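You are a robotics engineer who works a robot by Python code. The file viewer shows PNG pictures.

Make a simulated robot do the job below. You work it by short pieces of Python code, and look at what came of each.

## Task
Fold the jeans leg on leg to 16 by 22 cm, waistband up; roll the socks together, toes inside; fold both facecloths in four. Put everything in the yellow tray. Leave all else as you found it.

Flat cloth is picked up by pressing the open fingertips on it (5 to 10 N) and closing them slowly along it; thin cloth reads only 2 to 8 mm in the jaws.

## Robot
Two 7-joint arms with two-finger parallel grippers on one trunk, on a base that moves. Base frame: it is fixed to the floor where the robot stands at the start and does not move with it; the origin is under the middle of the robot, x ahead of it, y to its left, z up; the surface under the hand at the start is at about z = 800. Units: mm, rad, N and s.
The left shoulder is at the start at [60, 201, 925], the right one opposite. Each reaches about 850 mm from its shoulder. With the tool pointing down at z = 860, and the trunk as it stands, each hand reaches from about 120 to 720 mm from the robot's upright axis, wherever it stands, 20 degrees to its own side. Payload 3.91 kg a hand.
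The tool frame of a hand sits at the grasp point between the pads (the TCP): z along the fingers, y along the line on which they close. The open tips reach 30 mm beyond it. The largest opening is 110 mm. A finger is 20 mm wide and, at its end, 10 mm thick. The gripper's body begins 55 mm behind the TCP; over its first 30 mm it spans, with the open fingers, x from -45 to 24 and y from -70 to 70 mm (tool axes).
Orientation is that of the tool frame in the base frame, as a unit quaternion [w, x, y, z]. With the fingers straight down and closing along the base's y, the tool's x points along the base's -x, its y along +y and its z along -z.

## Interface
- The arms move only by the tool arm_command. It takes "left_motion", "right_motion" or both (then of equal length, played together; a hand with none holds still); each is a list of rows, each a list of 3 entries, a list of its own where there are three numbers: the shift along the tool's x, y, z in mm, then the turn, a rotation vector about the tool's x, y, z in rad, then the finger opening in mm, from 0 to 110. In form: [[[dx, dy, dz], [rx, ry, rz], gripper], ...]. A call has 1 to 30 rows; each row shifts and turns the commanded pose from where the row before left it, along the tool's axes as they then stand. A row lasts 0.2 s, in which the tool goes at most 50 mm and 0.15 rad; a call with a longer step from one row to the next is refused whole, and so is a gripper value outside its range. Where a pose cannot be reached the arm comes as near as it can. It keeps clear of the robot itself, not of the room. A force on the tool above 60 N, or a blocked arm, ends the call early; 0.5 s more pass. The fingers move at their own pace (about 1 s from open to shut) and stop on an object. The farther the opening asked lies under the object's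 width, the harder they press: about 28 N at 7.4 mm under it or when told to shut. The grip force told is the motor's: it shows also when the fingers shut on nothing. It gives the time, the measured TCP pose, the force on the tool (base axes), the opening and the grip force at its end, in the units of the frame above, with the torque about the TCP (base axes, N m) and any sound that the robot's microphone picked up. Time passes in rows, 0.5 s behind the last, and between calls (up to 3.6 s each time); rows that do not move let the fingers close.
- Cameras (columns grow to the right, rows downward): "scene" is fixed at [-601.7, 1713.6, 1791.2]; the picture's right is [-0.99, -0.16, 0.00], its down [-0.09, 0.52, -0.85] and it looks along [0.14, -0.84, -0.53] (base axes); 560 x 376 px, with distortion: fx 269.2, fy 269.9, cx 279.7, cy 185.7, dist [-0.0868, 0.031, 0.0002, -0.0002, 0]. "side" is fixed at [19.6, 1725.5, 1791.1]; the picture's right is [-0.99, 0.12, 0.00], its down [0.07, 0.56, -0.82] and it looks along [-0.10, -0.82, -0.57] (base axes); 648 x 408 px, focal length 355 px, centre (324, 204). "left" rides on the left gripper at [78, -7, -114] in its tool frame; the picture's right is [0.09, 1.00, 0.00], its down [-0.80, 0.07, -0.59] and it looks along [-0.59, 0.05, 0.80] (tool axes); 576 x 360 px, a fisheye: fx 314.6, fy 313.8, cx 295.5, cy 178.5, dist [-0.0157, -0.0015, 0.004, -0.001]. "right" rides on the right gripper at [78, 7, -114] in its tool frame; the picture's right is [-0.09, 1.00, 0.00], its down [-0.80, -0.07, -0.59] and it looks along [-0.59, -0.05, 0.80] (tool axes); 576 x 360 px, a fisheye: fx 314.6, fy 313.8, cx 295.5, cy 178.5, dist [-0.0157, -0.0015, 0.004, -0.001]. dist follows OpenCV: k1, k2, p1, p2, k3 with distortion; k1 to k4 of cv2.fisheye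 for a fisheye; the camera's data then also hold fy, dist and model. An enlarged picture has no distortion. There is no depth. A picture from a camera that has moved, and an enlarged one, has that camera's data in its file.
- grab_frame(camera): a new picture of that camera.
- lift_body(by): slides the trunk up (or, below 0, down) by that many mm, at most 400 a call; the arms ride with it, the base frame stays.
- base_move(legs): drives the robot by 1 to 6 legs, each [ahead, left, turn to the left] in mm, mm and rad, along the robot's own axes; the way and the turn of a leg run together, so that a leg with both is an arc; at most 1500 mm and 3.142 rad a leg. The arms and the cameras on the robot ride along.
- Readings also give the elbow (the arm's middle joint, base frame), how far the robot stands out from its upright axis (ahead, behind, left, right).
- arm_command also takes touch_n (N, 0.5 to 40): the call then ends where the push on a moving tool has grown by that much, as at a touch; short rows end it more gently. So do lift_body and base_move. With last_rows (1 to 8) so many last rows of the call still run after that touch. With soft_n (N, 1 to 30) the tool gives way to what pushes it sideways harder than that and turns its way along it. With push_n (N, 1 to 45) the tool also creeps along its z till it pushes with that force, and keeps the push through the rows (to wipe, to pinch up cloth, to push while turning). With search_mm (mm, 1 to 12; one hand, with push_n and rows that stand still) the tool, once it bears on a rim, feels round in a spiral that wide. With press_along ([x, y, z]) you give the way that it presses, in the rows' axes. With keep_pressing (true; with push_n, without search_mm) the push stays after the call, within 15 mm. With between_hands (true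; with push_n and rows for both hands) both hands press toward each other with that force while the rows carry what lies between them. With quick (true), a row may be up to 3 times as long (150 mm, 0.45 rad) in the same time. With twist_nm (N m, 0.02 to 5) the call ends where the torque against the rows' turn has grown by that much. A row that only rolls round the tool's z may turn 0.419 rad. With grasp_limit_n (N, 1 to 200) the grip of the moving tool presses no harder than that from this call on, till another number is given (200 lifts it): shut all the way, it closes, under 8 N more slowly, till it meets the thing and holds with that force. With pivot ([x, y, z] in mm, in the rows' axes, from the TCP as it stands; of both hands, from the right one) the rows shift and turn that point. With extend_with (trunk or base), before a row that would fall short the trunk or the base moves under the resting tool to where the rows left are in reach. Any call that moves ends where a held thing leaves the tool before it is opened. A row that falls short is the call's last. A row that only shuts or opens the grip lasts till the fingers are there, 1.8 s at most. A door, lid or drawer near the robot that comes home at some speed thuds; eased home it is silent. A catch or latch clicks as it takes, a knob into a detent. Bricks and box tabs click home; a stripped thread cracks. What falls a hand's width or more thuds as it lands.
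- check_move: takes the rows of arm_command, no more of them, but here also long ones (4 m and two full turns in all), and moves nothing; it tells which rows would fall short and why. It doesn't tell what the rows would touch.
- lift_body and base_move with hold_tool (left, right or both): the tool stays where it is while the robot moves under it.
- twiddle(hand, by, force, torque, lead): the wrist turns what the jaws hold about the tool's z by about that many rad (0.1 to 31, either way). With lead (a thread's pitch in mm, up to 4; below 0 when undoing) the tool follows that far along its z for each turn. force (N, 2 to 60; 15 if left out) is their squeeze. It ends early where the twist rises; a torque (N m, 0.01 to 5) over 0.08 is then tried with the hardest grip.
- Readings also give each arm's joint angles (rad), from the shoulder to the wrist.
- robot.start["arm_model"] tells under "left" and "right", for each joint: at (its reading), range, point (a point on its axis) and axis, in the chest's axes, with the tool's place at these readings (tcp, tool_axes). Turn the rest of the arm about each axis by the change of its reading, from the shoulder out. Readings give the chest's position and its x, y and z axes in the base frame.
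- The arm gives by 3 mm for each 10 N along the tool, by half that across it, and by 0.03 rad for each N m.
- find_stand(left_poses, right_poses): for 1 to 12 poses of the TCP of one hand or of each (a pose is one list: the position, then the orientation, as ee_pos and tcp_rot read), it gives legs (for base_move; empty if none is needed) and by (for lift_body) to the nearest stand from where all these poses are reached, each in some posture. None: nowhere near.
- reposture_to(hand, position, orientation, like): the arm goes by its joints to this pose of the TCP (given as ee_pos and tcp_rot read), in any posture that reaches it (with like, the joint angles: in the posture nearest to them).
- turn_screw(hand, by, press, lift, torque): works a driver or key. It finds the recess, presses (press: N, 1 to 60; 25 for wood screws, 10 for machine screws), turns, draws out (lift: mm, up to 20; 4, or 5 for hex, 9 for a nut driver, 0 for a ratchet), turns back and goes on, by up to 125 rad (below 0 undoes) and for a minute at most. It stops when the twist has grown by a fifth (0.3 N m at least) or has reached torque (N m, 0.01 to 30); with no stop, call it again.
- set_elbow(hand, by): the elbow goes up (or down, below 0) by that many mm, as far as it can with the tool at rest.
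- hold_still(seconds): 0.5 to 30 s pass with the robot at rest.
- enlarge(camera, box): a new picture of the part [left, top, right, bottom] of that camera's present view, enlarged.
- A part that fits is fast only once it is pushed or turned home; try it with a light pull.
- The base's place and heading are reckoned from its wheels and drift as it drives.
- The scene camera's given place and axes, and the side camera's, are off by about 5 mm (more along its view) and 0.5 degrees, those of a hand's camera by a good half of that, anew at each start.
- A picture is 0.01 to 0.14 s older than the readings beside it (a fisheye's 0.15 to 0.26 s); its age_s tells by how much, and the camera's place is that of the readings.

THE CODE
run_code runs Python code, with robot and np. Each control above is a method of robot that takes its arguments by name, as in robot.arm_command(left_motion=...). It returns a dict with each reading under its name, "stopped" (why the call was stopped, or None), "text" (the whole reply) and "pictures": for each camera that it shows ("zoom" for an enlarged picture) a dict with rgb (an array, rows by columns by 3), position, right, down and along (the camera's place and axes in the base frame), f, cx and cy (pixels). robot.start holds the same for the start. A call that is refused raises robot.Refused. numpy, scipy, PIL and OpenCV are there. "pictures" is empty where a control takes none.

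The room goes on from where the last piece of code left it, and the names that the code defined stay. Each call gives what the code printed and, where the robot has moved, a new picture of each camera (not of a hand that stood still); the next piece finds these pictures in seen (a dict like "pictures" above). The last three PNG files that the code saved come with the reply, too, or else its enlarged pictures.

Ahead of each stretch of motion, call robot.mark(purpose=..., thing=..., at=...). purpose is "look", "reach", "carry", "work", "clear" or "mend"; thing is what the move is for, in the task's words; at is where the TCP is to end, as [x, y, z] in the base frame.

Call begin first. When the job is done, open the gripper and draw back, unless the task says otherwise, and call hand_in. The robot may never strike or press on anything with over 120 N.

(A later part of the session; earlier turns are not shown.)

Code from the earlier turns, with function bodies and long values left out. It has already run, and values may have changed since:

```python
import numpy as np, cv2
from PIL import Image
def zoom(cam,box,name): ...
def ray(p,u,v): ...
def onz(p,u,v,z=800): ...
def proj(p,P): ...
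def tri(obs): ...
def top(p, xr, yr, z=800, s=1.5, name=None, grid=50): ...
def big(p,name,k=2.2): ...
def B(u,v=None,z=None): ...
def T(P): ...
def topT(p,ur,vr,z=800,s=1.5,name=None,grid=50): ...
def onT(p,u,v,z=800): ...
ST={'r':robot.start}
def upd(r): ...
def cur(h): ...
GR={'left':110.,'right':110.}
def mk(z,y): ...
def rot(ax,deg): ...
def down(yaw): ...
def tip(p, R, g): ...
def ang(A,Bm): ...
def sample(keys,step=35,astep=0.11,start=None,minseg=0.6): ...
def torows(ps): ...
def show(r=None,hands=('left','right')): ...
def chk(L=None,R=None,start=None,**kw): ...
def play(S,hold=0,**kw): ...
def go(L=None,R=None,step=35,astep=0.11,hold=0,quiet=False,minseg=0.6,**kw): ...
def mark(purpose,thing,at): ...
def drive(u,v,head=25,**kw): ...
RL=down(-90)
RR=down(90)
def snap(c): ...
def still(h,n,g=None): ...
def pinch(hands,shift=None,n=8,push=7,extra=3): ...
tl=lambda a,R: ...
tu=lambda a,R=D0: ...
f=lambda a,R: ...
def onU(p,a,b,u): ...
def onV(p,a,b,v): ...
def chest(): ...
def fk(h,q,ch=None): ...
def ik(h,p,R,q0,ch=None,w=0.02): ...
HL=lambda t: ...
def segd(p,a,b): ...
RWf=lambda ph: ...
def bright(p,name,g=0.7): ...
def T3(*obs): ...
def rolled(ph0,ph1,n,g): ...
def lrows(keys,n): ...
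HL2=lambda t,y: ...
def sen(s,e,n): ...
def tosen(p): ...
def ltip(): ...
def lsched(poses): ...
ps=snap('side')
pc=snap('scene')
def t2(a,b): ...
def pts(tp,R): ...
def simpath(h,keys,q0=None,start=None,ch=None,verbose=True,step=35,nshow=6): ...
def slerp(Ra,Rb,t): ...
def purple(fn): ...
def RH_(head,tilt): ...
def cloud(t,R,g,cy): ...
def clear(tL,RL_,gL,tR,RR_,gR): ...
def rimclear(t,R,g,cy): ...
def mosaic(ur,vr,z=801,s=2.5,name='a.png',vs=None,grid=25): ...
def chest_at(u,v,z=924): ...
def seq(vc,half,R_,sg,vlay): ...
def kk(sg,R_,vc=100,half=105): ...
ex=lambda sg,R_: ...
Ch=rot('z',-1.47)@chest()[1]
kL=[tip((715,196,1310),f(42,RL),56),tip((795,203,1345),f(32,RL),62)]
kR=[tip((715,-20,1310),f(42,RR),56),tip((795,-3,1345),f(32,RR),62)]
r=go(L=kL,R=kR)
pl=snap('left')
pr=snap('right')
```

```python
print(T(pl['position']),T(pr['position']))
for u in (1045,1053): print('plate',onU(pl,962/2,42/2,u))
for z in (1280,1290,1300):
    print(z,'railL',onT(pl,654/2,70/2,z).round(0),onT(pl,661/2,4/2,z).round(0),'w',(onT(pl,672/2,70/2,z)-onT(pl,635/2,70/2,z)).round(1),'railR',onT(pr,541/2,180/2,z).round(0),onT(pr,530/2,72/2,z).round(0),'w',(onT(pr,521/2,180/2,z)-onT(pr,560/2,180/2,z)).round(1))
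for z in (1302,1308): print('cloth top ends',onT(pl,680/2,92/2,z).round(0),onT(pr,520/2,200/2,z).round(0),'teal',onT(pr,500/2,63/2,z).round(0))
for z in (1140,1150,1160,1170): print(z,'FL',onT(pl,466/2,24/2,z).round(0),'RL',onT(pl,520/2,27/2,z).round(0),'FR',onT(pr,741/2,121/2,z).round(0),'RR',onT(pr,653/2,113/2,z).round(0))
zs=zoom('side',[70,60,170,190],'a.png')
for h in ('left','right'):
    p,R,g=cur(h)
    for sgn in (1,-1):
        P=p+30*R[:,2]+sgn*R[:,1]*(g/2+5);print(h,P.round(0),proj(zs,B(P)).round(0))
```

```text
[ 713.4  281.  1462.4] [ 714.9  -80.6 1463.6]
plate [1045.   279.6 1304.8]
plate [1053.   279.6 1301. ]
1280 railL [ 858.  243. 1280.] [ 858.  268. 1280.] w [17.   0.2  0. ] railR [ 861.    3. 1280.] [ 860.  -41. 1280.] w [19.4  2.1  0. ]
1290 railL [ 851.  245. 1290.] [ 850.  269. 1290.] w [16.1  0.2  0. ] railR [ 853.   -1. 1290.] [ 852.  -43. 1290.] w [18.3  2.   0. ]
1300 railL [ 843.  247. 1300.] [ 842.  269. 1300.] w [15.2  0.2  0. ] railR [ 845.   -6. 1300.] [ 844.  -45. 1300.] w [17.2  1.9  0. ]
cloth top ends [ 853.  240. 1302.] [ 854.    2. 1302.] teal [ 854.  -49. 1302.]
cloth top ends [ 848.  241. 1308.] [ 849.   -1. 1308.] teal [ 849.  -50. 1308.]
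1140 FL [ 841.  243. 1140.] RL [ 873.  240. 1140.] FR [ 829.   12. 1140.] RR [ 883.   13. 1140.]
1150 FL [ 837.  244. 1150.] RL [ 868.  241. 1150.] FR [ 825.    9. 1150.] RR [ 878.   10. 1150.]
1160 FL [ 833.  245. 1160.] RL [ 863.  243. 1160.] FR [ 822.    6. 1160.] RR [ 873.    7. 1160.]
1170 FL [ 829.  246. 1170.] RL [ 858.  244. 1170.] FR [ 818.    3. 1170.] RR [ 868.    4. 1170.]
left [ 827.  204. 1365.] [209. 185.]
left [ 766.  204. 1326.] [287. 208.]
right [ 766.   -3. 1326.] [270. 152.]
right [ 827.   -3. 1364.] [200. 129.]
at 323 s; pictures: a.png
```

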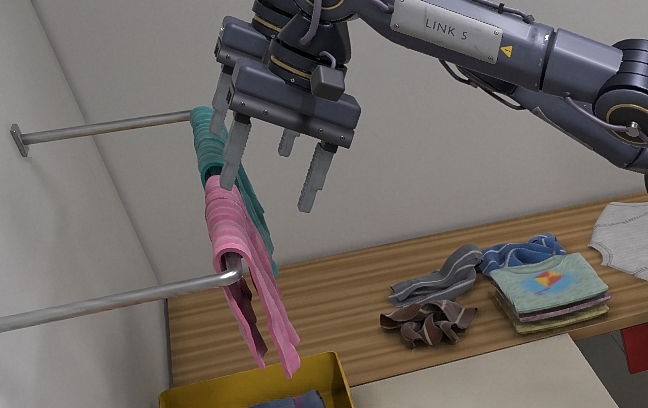

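```python
off=np.array([17,3.5])
zs2=zoom('side',[80,120,125,185],'a.png')
k=zs2['f']/zs['f'];print(k)
def s3(px,other): return T3((zs,*(np.array(px)-off)),other)
print('rail L',s3((233,262),(pl,654/2,75/2)))
print('FL',s3((291,377),(pl,466/2,24/2)),'RL',s3((261,367),(pl,520/2,27/2)),'FR',s3((281,273),(pr,741/2,121/2)))
for z in (1292,1296,1300,1304):
    P=onT(pl,654/2,75/2,z);print(z,P.round(1),proj(zs2,B(P))+off*k)
im=zs2['rgb'].copy()
for z in (1292,1300,1308):
    for px in [(654,75),(661,4)]:
        q=proj(zs2,B(onT(pl,px[0]/2,px[1]/2,z)))+off*k;cv2.circle(im,(int(q[0]),int(q[1])),2,(0,255,0) if z==1300 else (255,0,0),-1)
Image.fromarray(cv2.resize(im,None,fx=2,fy=2)).save('a.png')
```

```text
1.9999103541013
rail L ([843.0, 245.0, 1301.0], [0.9, 0.9])
FL ([833.0, 245.0, 1161.0], [0.8, 0.8]) RL ([855.0, 245.0, 1180.0], [2.0, 2.0]) FR ([815.0, -1.0, 1184.0], [1.9, 1.9])
1292 [ 849.2  243.2 1292. ] [246.3 166.9]
1296 [ 846.   244.1 1296. ] [250.5 159. ]
1300 [ 842.9  245.  1300. ] [254.7 151.1]
1304 [ 839.7  245.9 1304. ] [258.9 143.3]
at 323 s; pictures: a.png
```

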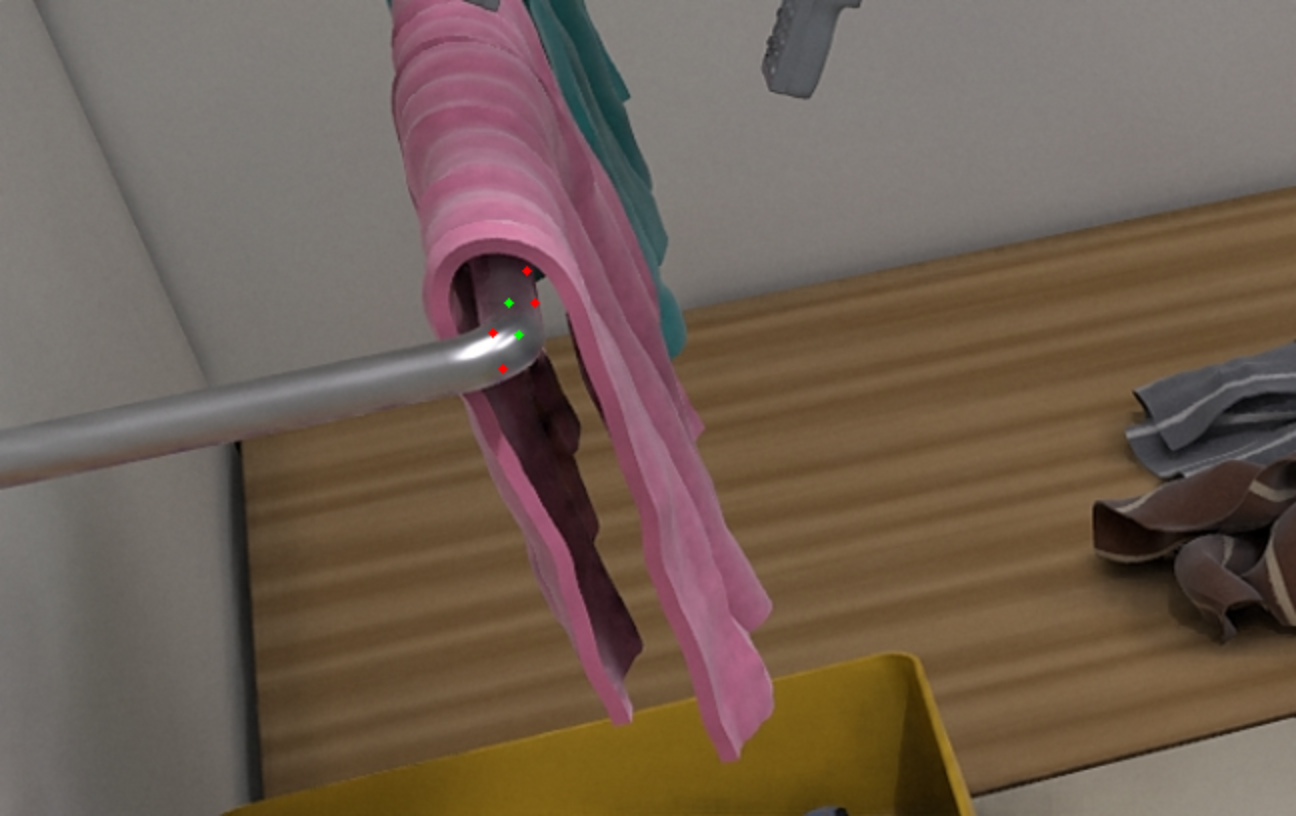

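```python
RLr=f(30,RL);RRr=f(30,RR)
kL=[tip((829,216,1324),RLr,60),tip((846.5,219,1293),RLr,58)]
kR=[tip((830,19,1324),RRr,60),tip((847.5,22,1293),RRr,58)]
mark('reach','pink facecloth',(832,120,1319))
r=go(L=kL,R=kR,step=[20,14],touch_n=6)
za=zoom('left',[170,30,430,220],'a.png');zb=zoom('right',[160,30,420,220],'b.png')
zs2=zoom('side',[75,105,135,185],'c.png')
```

```text
t 327.9 stopped None
  left tip [ 844.1  217.6 1293. ] z [0.5, -0.0, -0.86] y [0.86, -0.0, 0.5] F [ 0.5 -0.8  0.1] w 58.8 gf 0.1 elbow [ 441.3  305.1 1393. ] q [-0.19, 0.73, 0.34, 0.64, -0.72, 1.4, -1.29]
  right tip [ 845.6   21.5 1294.3] z [0.5, 0.0, -0.87] y [-0.87, 0.0, -0.5] F [-0.6 -0.5  0.3] w 57.4 gf 0.1 elbow [ 492.6 -114.9 1340. ] q [-0.34, 1.02, 1.03, 0.37, -1.46, 1.64, -1.12]
at 328 s; pictures: scene, right, left, side, a.png, b.png, c.png
```

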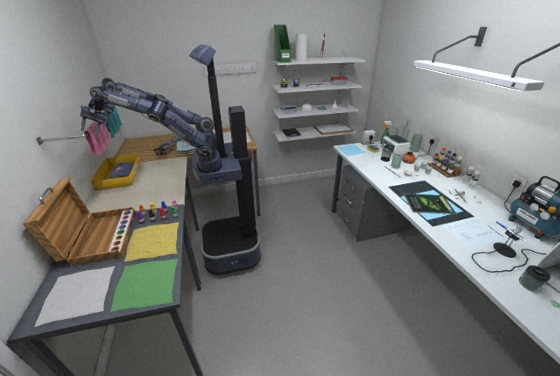

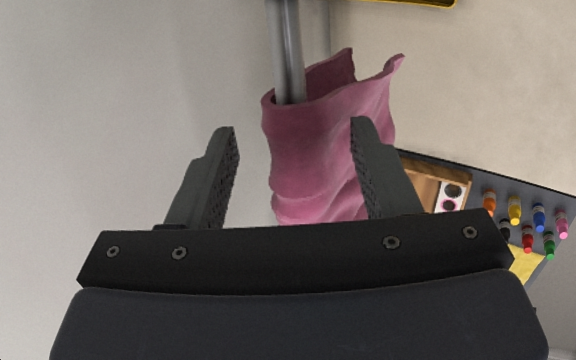

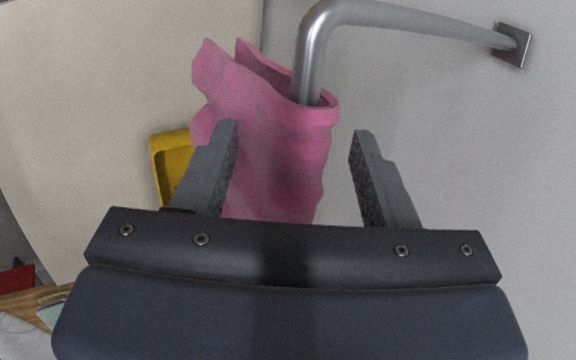

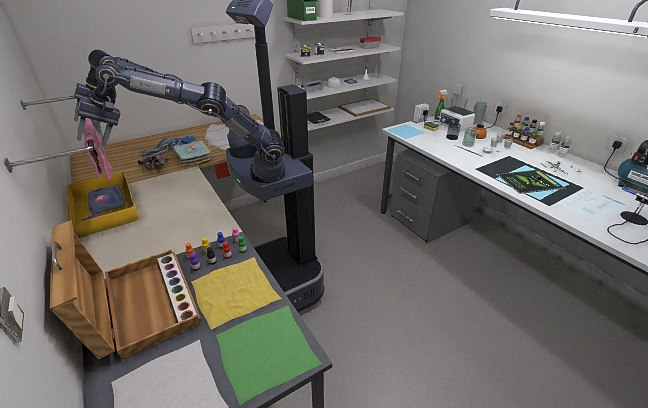

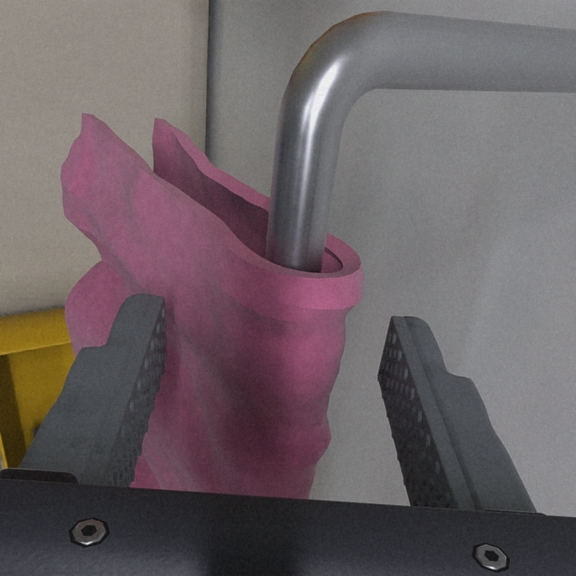

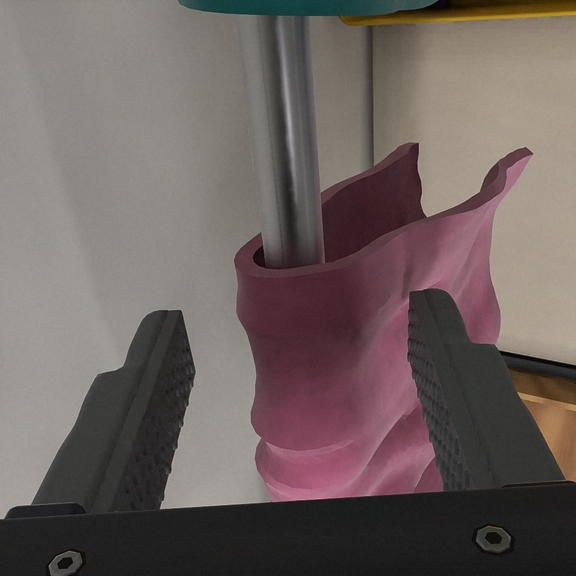

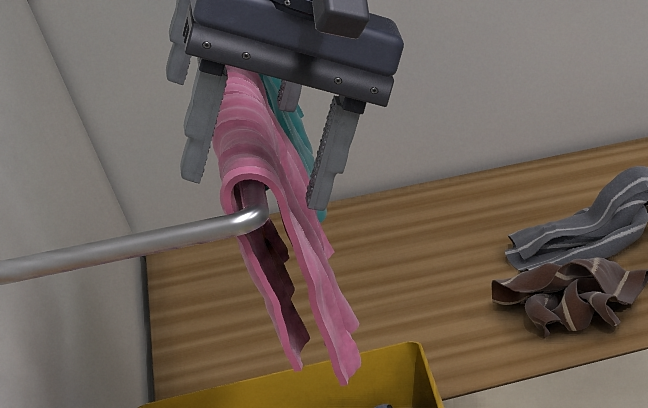

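```python
def line_uz(obs):
    A=[];b=[]
    for p,x,y in obs:
        o,d=ray(p,x,y);o=T(o);d=T(d);n=np.array([d[2],-d[0]]);n/=np.linalg.norm(n);A.append(n);b.append(n@o[[0,2]])
    return np.linalg.lstsq(np.array(A),np.array(b),rcond=None)[0],np.array(A),np.array(b)
for h,z_,pnow,ph,pxh in [('left',za,(297,240),pl,(654/2-.25,70/2)),('right',zb,(291,230),pr,(541/2-.25,180/2))]:
    X,A,b=line_uz([(z_,*pnow),(ph,*pxh)]);p,R,g=cur(h);t=p+30*R[:,2]
    print(h,X)
    for z in (1298,1301):
        P=onT(z_,*pnow,z);print('  ',P,'in tool (from tips)',R.T@(P-t))
```

```text
left [ 834.7 1309.6]
   [ 842.6  244.  1298. ] in tool (from tips) [26.3  1.1 -5.2]
   [ 840.5  245.3 1301. ] in tool (from tips) [27.7  0.9 -8.8]
right [ 831.  1317.9]
   [ 843.9   -7.  1298. ] in tool (from tips) [28.5 -0.4 -4.1]
   [ 841.9   -8.3 1301. ] in tool (from tips) [29.8 -0.2 -7.7]
at 328 s; pictures: none, as the robot has not moved
```

```python
mark('work','pink facecloth',(830,120,1319))
r=upd(robot.arm_command(left_motion=still('left',2,0),right_motion=still('right',2,0),grasp_limit_n=8));GR['left']=GR['right']=0.;show(r)
za=zoom('left',[170,30,430,220],'a.png');zb=zoom('right',[160,30,420,220],'b.png')
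zs2=zoom('side',[75,105,135,185],'c.png')
```

```text
t 331.4 stopped None
  left tip [ 846.2  218.  1294.6] z [0.51, -0.0, -0.86] y [0.86, -0.0, 0.51] F [6.8 0.1 2.4] w 20.2 gf 4.9 elbow [ 442.2  304.7 1393. ] q [-0.2, 0.73, 0.33, 0.64, -0.72, 1.4, -1.29]
  right tip [ 846.    21.7 1293.9] z [0.49, -0.0, -0.87] y [-0.87, 0.0, -0.49] F [-3.  -1.8  0.3] w 19.6 gf 6.3 elbow [ 492.4 -108.2 1339. ] q [-0.36, 1.03, 1.02, 0.33, -1.46, 1.65, -1.14]
at 332 s; pictures: scene, right, left, side, a.png, b.png, c.png
```

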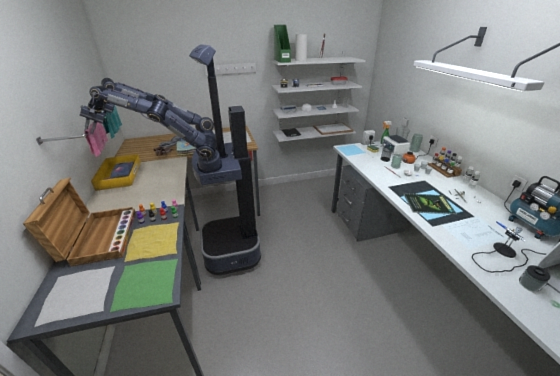

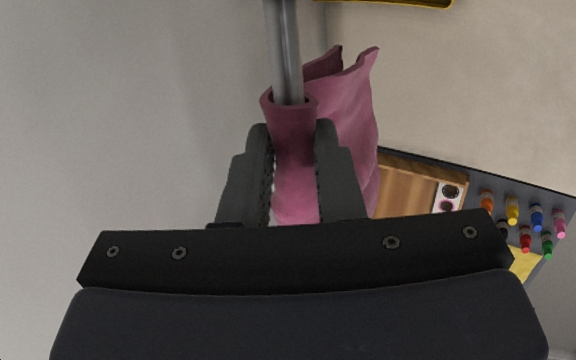

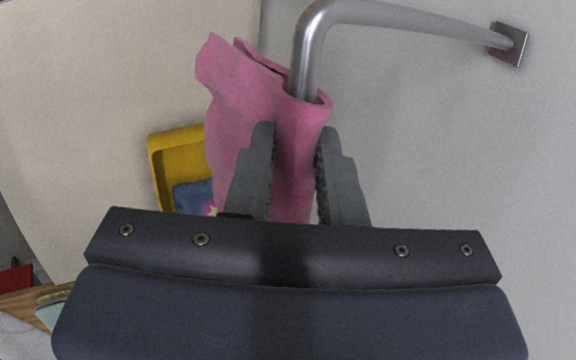

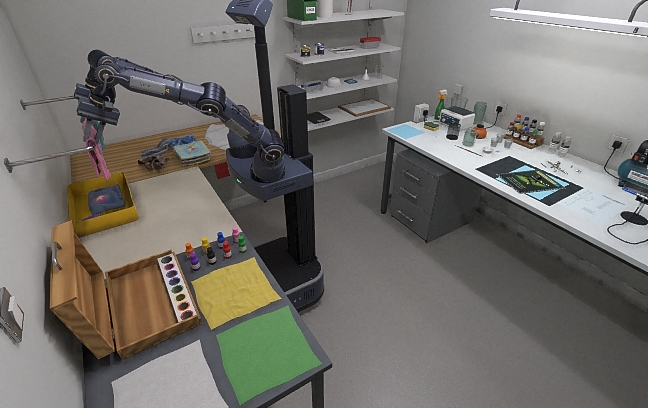

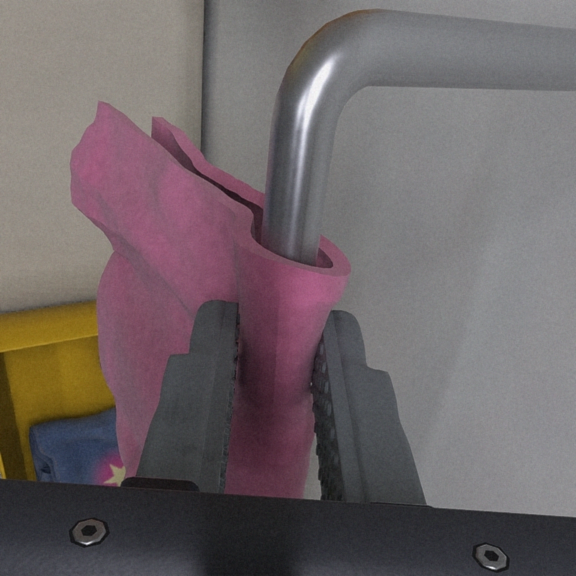

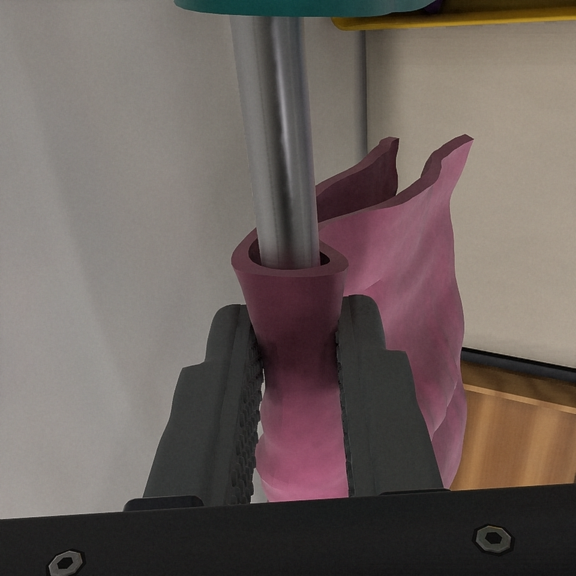

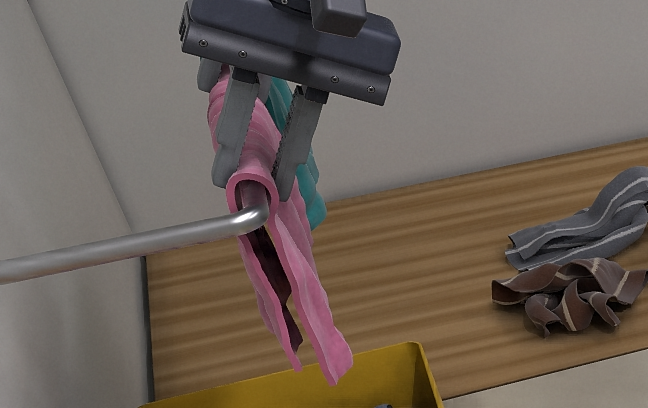

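```python
rowsL=[[[0,1.0,0],[0,0,0],0.]]+[[[0,0,-2.5],[0,0,0],0.]]*8+[[[0,0,0],[0,0,0],0.]]*2
rowsR=[[[0,0.4,0],[0,0,0],0.]]+[[[0,0,-2.5],[0,0,0],0.]]*8+[[[0,0,0],[0,0,0],0.]]*2
r=upd(robot.arm_command(left_motion=rowsL,right_motion=rowsR,grasp_limit_n=14));show(r)
za=zoom('left',[170,30,430,220],'a.png');zb=zoom('right',[160,30,420,220],'b.png')
zs2=zoom('side',[75,105,135,185],'c.png')
```

```text
t 334.2 stopped None
  left tip [ 836.   217.2 1311.3] z [0.5, -0.0, -0.87] y [0.87, -0.0, 0.5] F [ 0.3 -0.9  0.1] w 5.6 gf 12.4 elbow [ 439.2  300.7 1395.1] q [-0.22, 0.72, 0.33, 0.59, -0.72, 1.46, -1.3]
  right tip [ 835.4   21.3 1311.2] z [0.5, 0.0, -0.87] y [-0.87, 0.0, -0.5] F [-0.7 -1.   0.4] w 7.1 gf 12.7 elbow [ 486.2 -109.7 1347. ] q [-0.37, 1.0, 1.01, 0.33, -1.45, 1.67, -1.14]
at 335 s; pictures: scene, right, left, side, a.png, b.png, c.png
```

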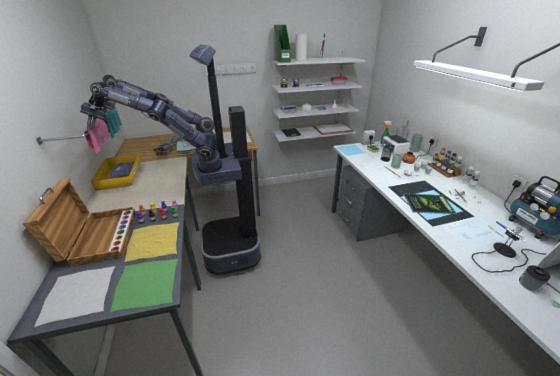

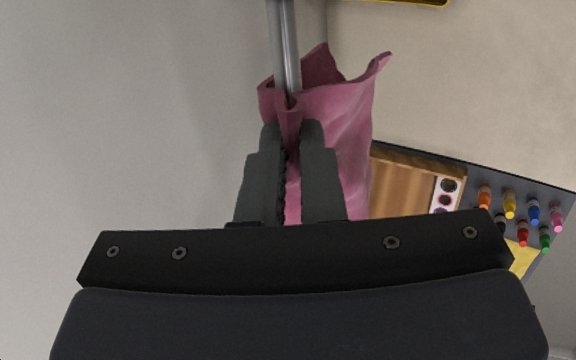

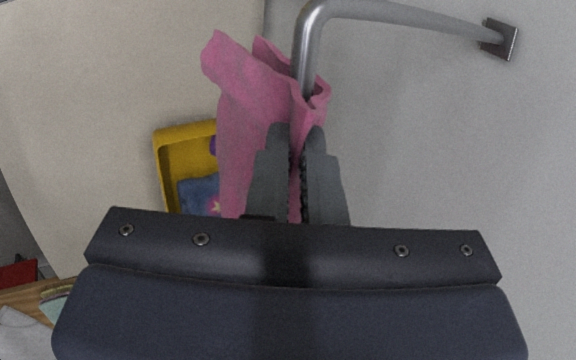

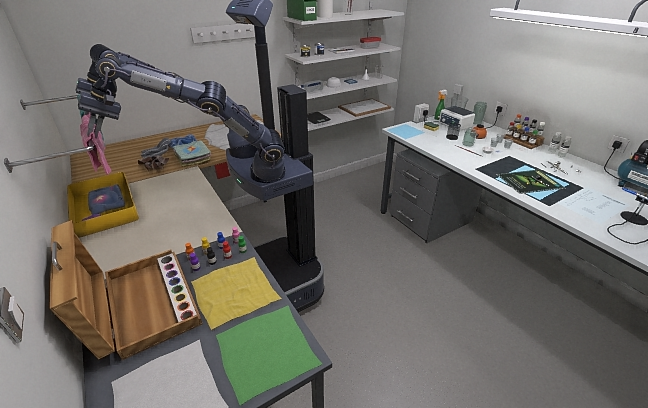

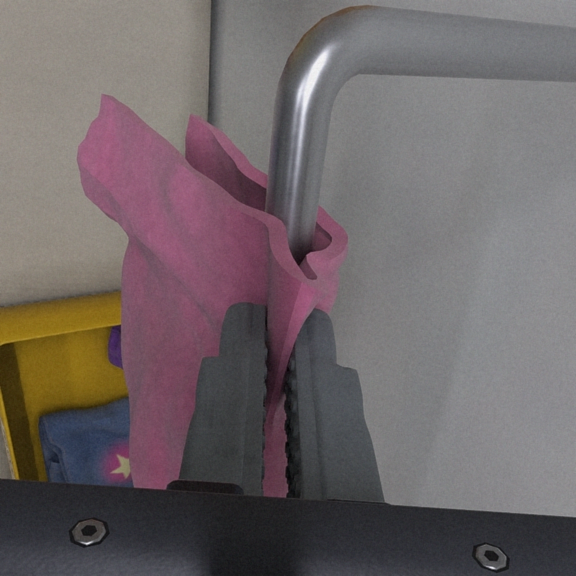

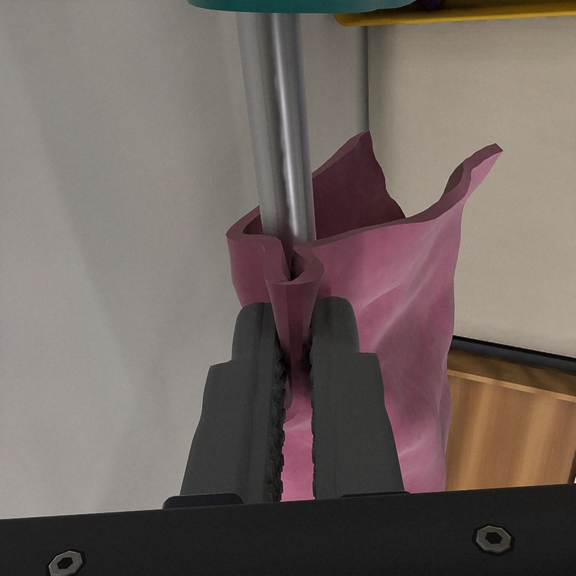

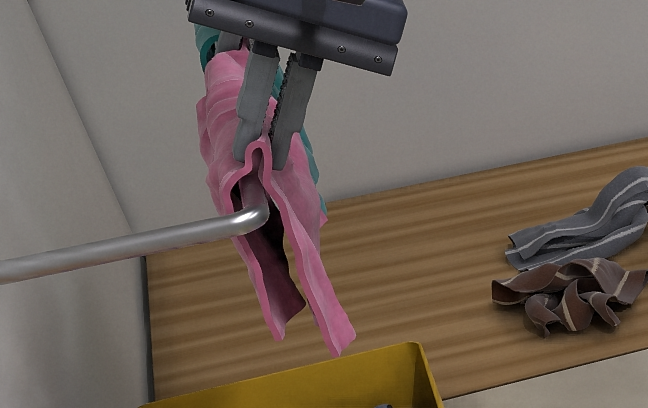

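```python
kL=[tip((790,219,1362),f(33,RL),0),tip((715,221,1385),f(38,RL),0),tip((665,222,1360),f(38,RL),0)]
kR=[tip((790,20,1362),f(33,RR),0),tip((715,17,1385),f(38,RR),0),tip((665,15,1360),f(38,RR),0)]
chk(L=kL,R=kR)
mark('carry','pink facecloth',(647,118,1384))
r=go(L=kL,R=kR,step=20,grasp_limit_n=200)
zs2=zoom('side',[90,85,190,175],'c.png')
c=proj(pc,B(660,120,1290));zc=zoom('scene',[int(c[0]-35),int(c[1]-30),int(c[0]+35),int(c[1]+30)],'b.png')
```

```text
6 rows: every row is in reach
t 338.1 stopped None
  left tip [ 663.9  222.1 1359. ] z [0.62, -0.0, -0.79] y [0.79, -0.0, 0.62] F [ 0.4 -0.7 -0.2] w 4.9 gf 28.2 elbow [ 254.3  368.  1458. ] q [-0.22, 0.1, 0.35, 1.38, -0.66, 1.26, -1.06]
  right tip [ 664.4   15.2 1359.9] z [0.61, 0.0, -0.79] y [-0.79, -0.0, -0.61] F [-0.2 -0.4  0.2] w 5.4 gf 27.6 elbow [ 398.9 -240.1 1411. ] q [-0.01, 0.56, 1.28, 1.25, -1.27, 1.68, -0.61]
at 338 s; pictures: scene, right, left, side, c.png, b.png
```

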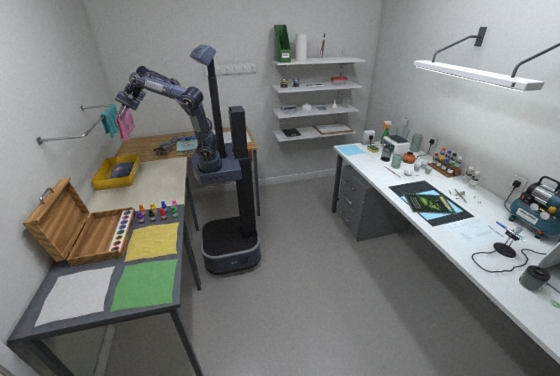

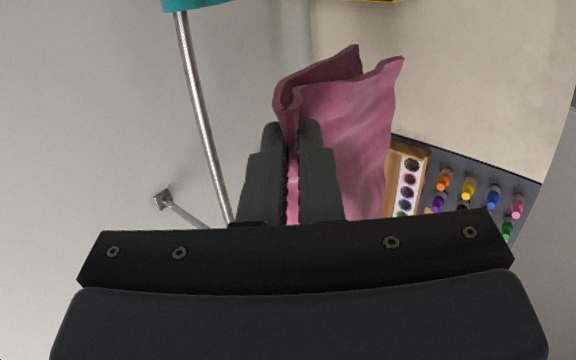

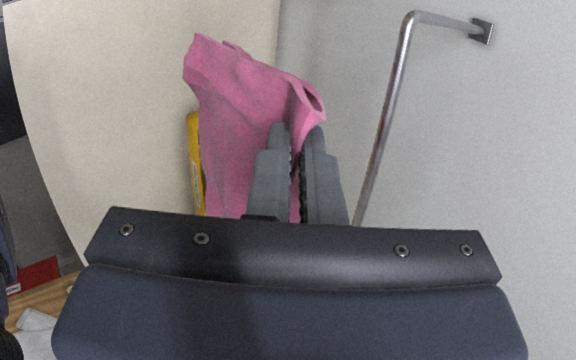

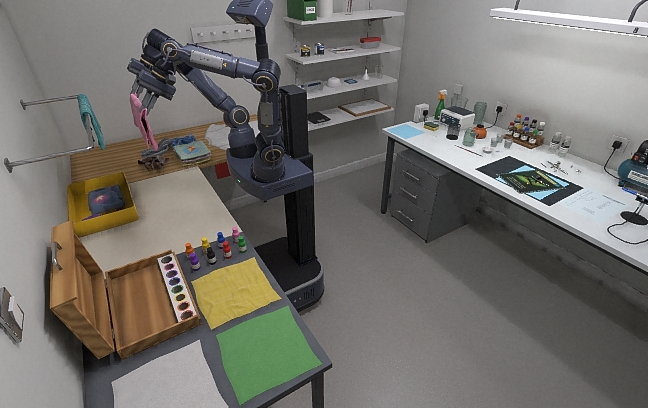

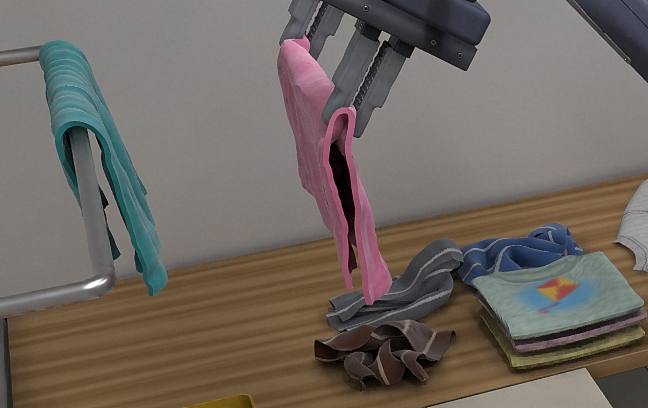

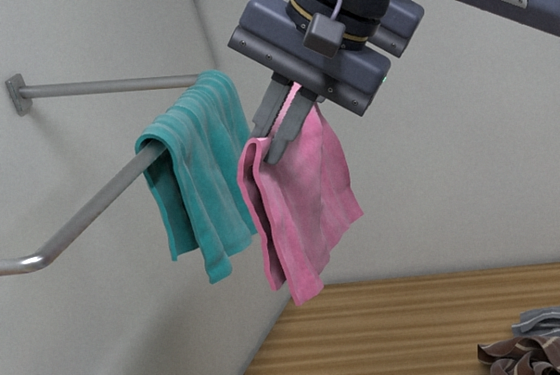

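```python
pl=snap('left');pr=snap('right')
za=zoom('left',[160,10,350,200],'a.png');zb=zoom('right',[250,20,430,200],'r.png')
p,R,g=cur('left');tl_=p+30*R[:,2]
Pn=tl_-R[:,1]*7.5+R[:,0]*10
print('near finger tip outer corner',Pn,proj(zs2,B(Pn)),proj(zc,B(Pn)))
```

```text
near finger tip outer corner [ 658.1  232.2 1354.4] [331. 135.] [240.9 165.6]
at 340 s; pictures: a.png, r.png
```

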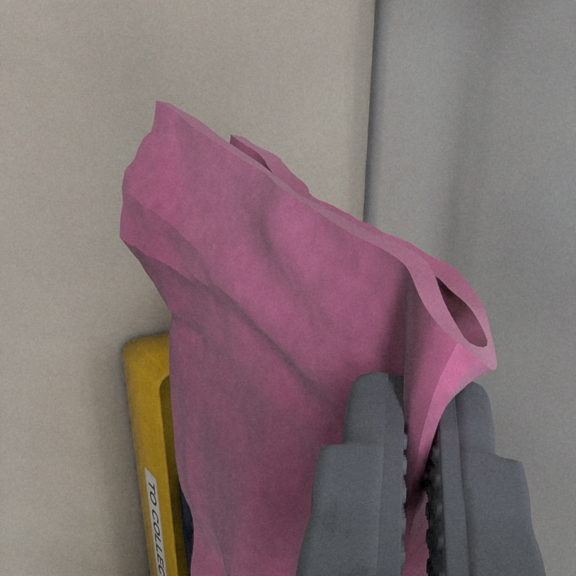

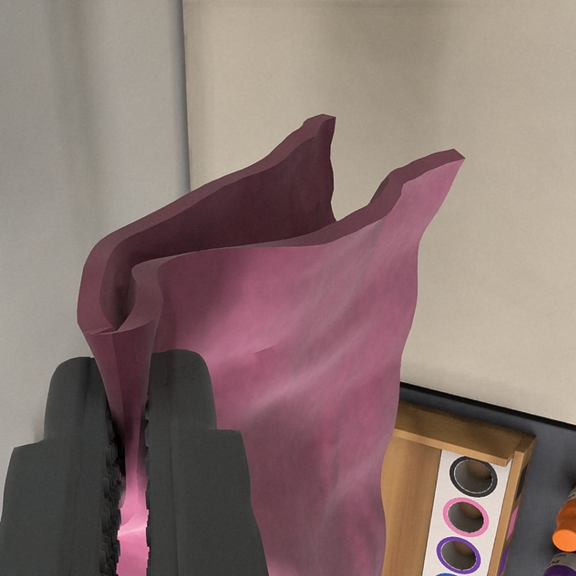

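```python
oS=np.array([359,138])-np.array([331,135]);oC=np.array([272,164])-np.array([240.9,165.6])
sS=lambda x,y:(zs2,x-oS[0],y-oS[1]);sC=lambda x,y:(zc,x-oC[0],y-oC[1])
print('FL',T3(sS(369,304),sC(299,305),(za,160,101)))
print('RL',T3(sS(349,288),sC(275,290),(za,232,136)))
print('FR',T3(sC(364,212),(zb,462,155)))
print('Ltop',T3(sS(343,109),sC(256,139),(za,493,365)))
for v in (-5,-10,-15): print('Rtop',onV(zb,110,335,v),'RR',onV(zb,330,117,v),'FR',onV(zb,462,155,v))
```

```text
FL ([676.0, 250.0, 1228.0], [11.7, 6.3, 7.1])
RL ([689.0, 244.0, 1242.0], [7.9, 3.2, 5.8])
FR ([656.0, 2.0, 1233.0], [1.9, 1.9])
Ltop ([662.0, 240.0, 1379.0], [1.4, 0.8, 1.1])
Rtop [ 657.8   -5.  1374.3] RR [ 692.4   -5.  1233.6] FR [ 645.2   -5.  1258.6]
Rtop [ 650.4  -10.  1382.4] RR [ 682.1  -10.  1253.8] FR [ 639.   -10.  1276.6]
Rtop [ 643.1  -15.  1390.5] RR [ 671.8  -15.  1274. ] FR [ 632.7  -15.  1294.7]
at 340 s; pictures: none, as the robot has not moved
```

```python
mark('carry','pink facecloth',(715,118,985))
r=upd(robot.lift_body(by=-200));show(r)
kL=[tip((715,227,1040),f(36,RL),0),tip((738,230,962),f(34,RL),0)]
kR=[tip((715,10,1040),f(36,RR),0),tip((738,7,962),f(34,RR),0)]
r=go(L=kL,R=kR,step=[32,22],hold=2)
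c=proj(ps,B(720,120,900));zs2=zoom('side',[int(c[0]-48),int(c[1]-36),int(c[0]+48),int(c[1]+36)],'c.png')
cc=proj(pc,B(720,120,900));zc=zoom('scene',[int(cc[0]-36),int(cc[1]-26),int(cc[0]+36),int(cc[1]+26)],'b.png')
```

```text
t 343.0 stopped None
  left tip [ 663.7  222.4 1159.6] z [0.62, -0.0, -0.79] y [0.79, -0.0, 0.62] F [ 0.6 -0.7 -0.3] w 4.9 gf 27.6 elbow [ 254.8  368.9 1258. ] q [-0.17, 0.1, 0.41, 1.38, -0.66, 1.26, -1.06]
  right tip [ 664.8   14.5 1160. ] z [0.61, 0.0, -0.79] y [-0.79, -0.0, -0.61] F [-0.3 -0.6 -0.1] w 5.4 gf 28.1 elbow [ 401.6 -241.3 1209. ] q [-0.0, 0.56, 1.31, 1.25, -1.29, 1.69, -0.61]
t 345.3 stopped None
  left tip [737.8 228.2 960.8] z [0.56, -0.0, -0.83] y [0.83, 0.0, 0.56] F [ 0.5 -4.8 -0.1] w 4.9 gf 28.2 elbow [ 334.6  362.6 1242. ] q [-0.05, 0.34, 0.27, 1.66, -0.8, 0.78, -0.91]
  right tip [737.    8.3 960.9] z [0.56, 0.0, -0.83] y [-0.83, 0.0, -0.56] F [-0.4  3.2  0.1] w 5.4 gf 28.0 elbow [ 459.2 -269.3 1145. ] q [0.2, 0.8, 1.17, 1.55, -1.46, 1.34, -0.43]
at 346 s; pictures: scene, right, left, side, c.png, b.png
```

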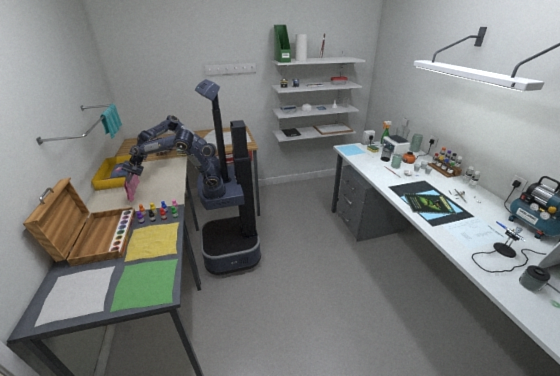

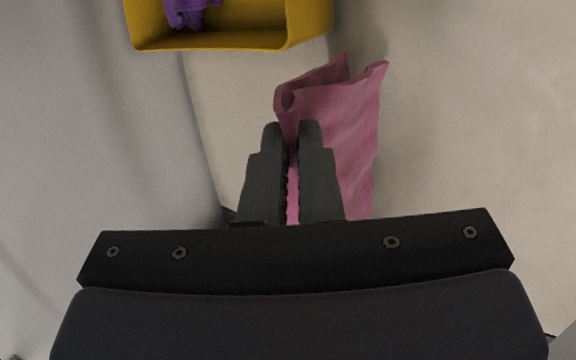

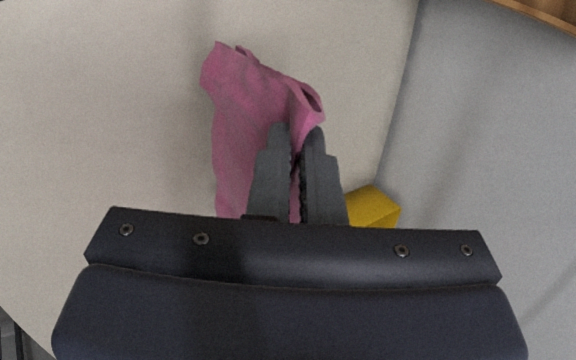

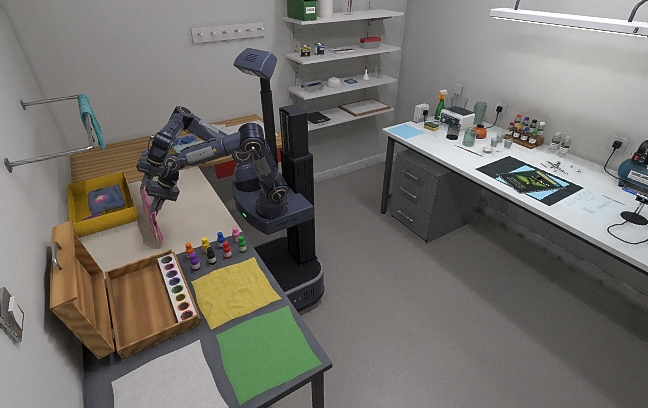

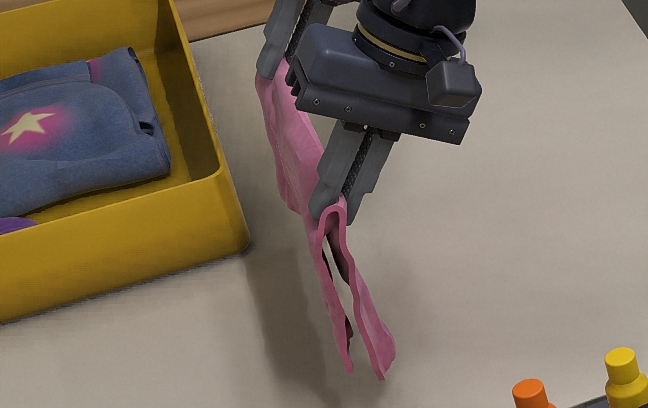

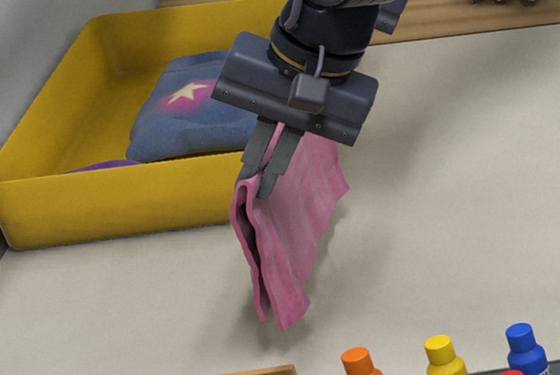

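```python
path=[(730,936,35),(692,918,38),(640,866,43),(592,824,47),(582,819,48)]
kL=[tip((u,226,z),f(a,RL),0) for u,z,a in path];kR=[tip((u,12,z),f(a,RR),0) for u,z,a in path]
chk(L=kL,R=kR)
mark('work','pink facecloth',(560,119,839))
r=go(L=kL,R=kR,step=18)
c=proj(ps,B(650,120,820));zs2=zoom('side',[int(c[0]-48),int(c[1]-36),int(c[0]+48),int(c[1]+36)],'c.png')
cc=proj(pc,B(650,120,820));zc=zoom('scene',[int(cc[0]-36),int(cc[1]-26),int(cc[0]+36),int(cc[1]+26)],'b.png')
```

```text
7 rows: every row is in reach
t 350.4 stopped None
  left tip [581.7 229.3 820.1] z [0.74, 0.01, -0.67] y [0.67, -0.01, 0.74] F [ 0.6 -2.4 -0.1] w 4.8 gf 27.8 elbow [ 321.2  362.2 1247. ] q [-0.08, 0.3, 0.16, 2.55, -2.4, 0.68, 0.8]
  right tip [583.1  11.3 820.4] z [0.74, -0.0, -0.67] y [-0.67, 0.0, -0.74] F [-0.2  0.9 -0.3] w 5.4 gf 28.3 elbow [ 477.5 -249.1 1135. ] q [0.13, 0.87, 0.99, 2.37, -2.02, 1.4, 0.56]
at 350 s; pictures: scene, right, left, side, c.png, b.png
```

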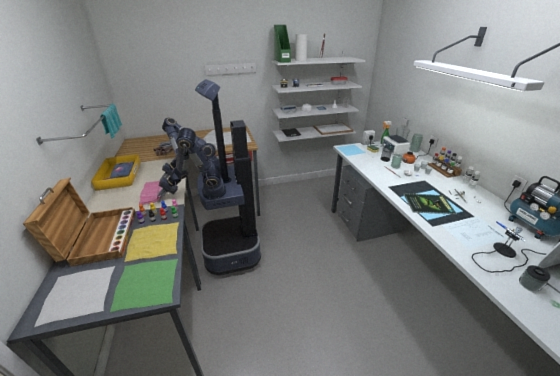

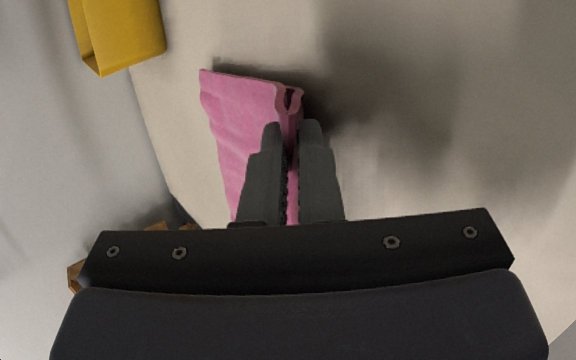

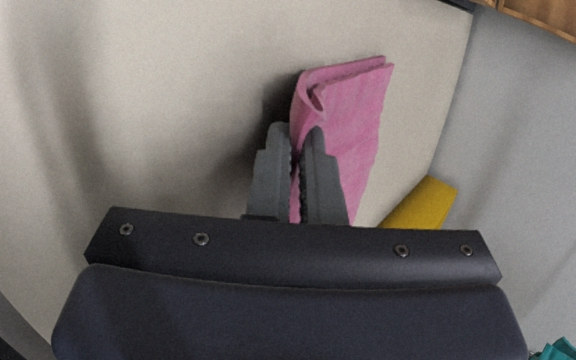

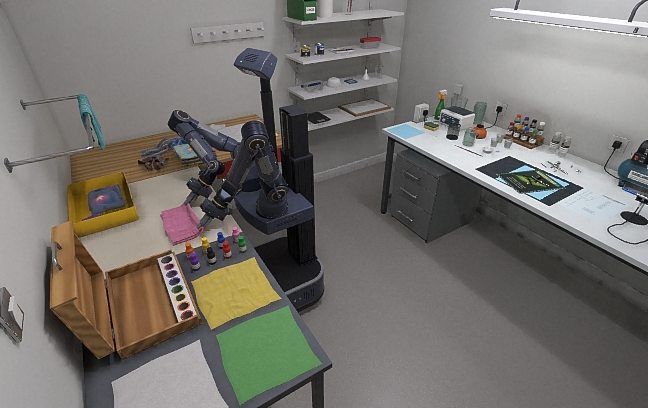

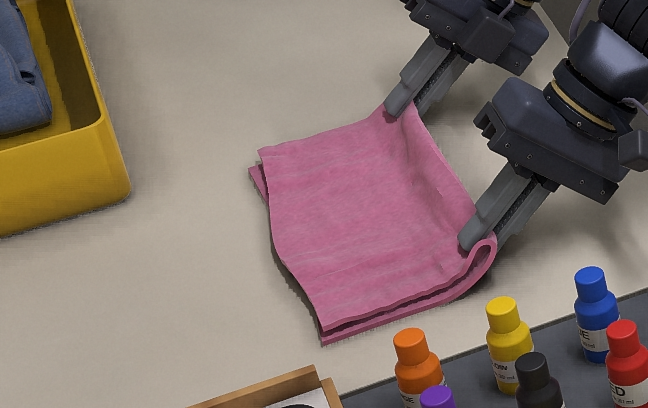

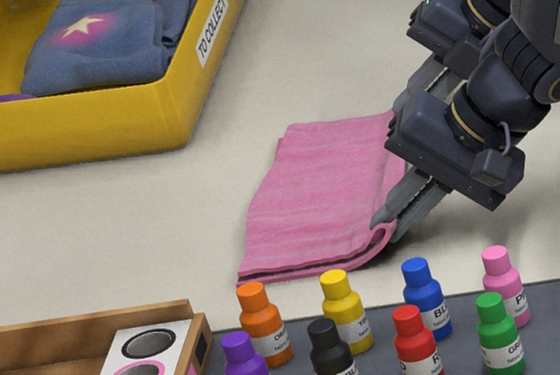

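```python
path=[(580,823,47,19),(560,838,42,22),(552,880,32,30)]
kL=[tip((u,228,z),f(a,RL),g) for u,z,a,g in path];kR=[tip((u,12,z),f(a,RR),g) for u,z,a,g in path]
mark('clear','pink facecloth',(536,119,905))
r=go(L=kL,R=kR,step=[8,12,22],minseg=1)
zs2=zoom('side',[int(c[0]-48),int(c[1]-36),int(c[0]+48),int(c[1]+36)],'c.png')
mosaic((520,780),(-60,300),z=810,s=2.5,name='a.png')
```

```text
t 352.2 stopped None
  left tip [552.6 228.  880.6] z [0.54, 0.0, -0.84] y [0.84, 0.0, 0.54] F [ 0.6 -0.8 -0.5] w 29.8 gf 0.1 elbow [ 217.   375.5 1258. ] q [-0.22, -0.01, 0.14, 2.36, -1.01, 0.57, -0.49]
  right tip [552.4  12.1 880.3] z [0.53, -0.01, -0.85] y [-0.85, -0.0, -0.53] F [ 0.  -1.3  0. ] w 30.4 gf 0.0 elbow [ 423.4 -284.6 1172. ] q [0.26, 0.67, 1.29, 2.21, -1.43, 1.32, 0.15]
at 352 s; pictures: scene, right, left, side, c.png, a.png
```

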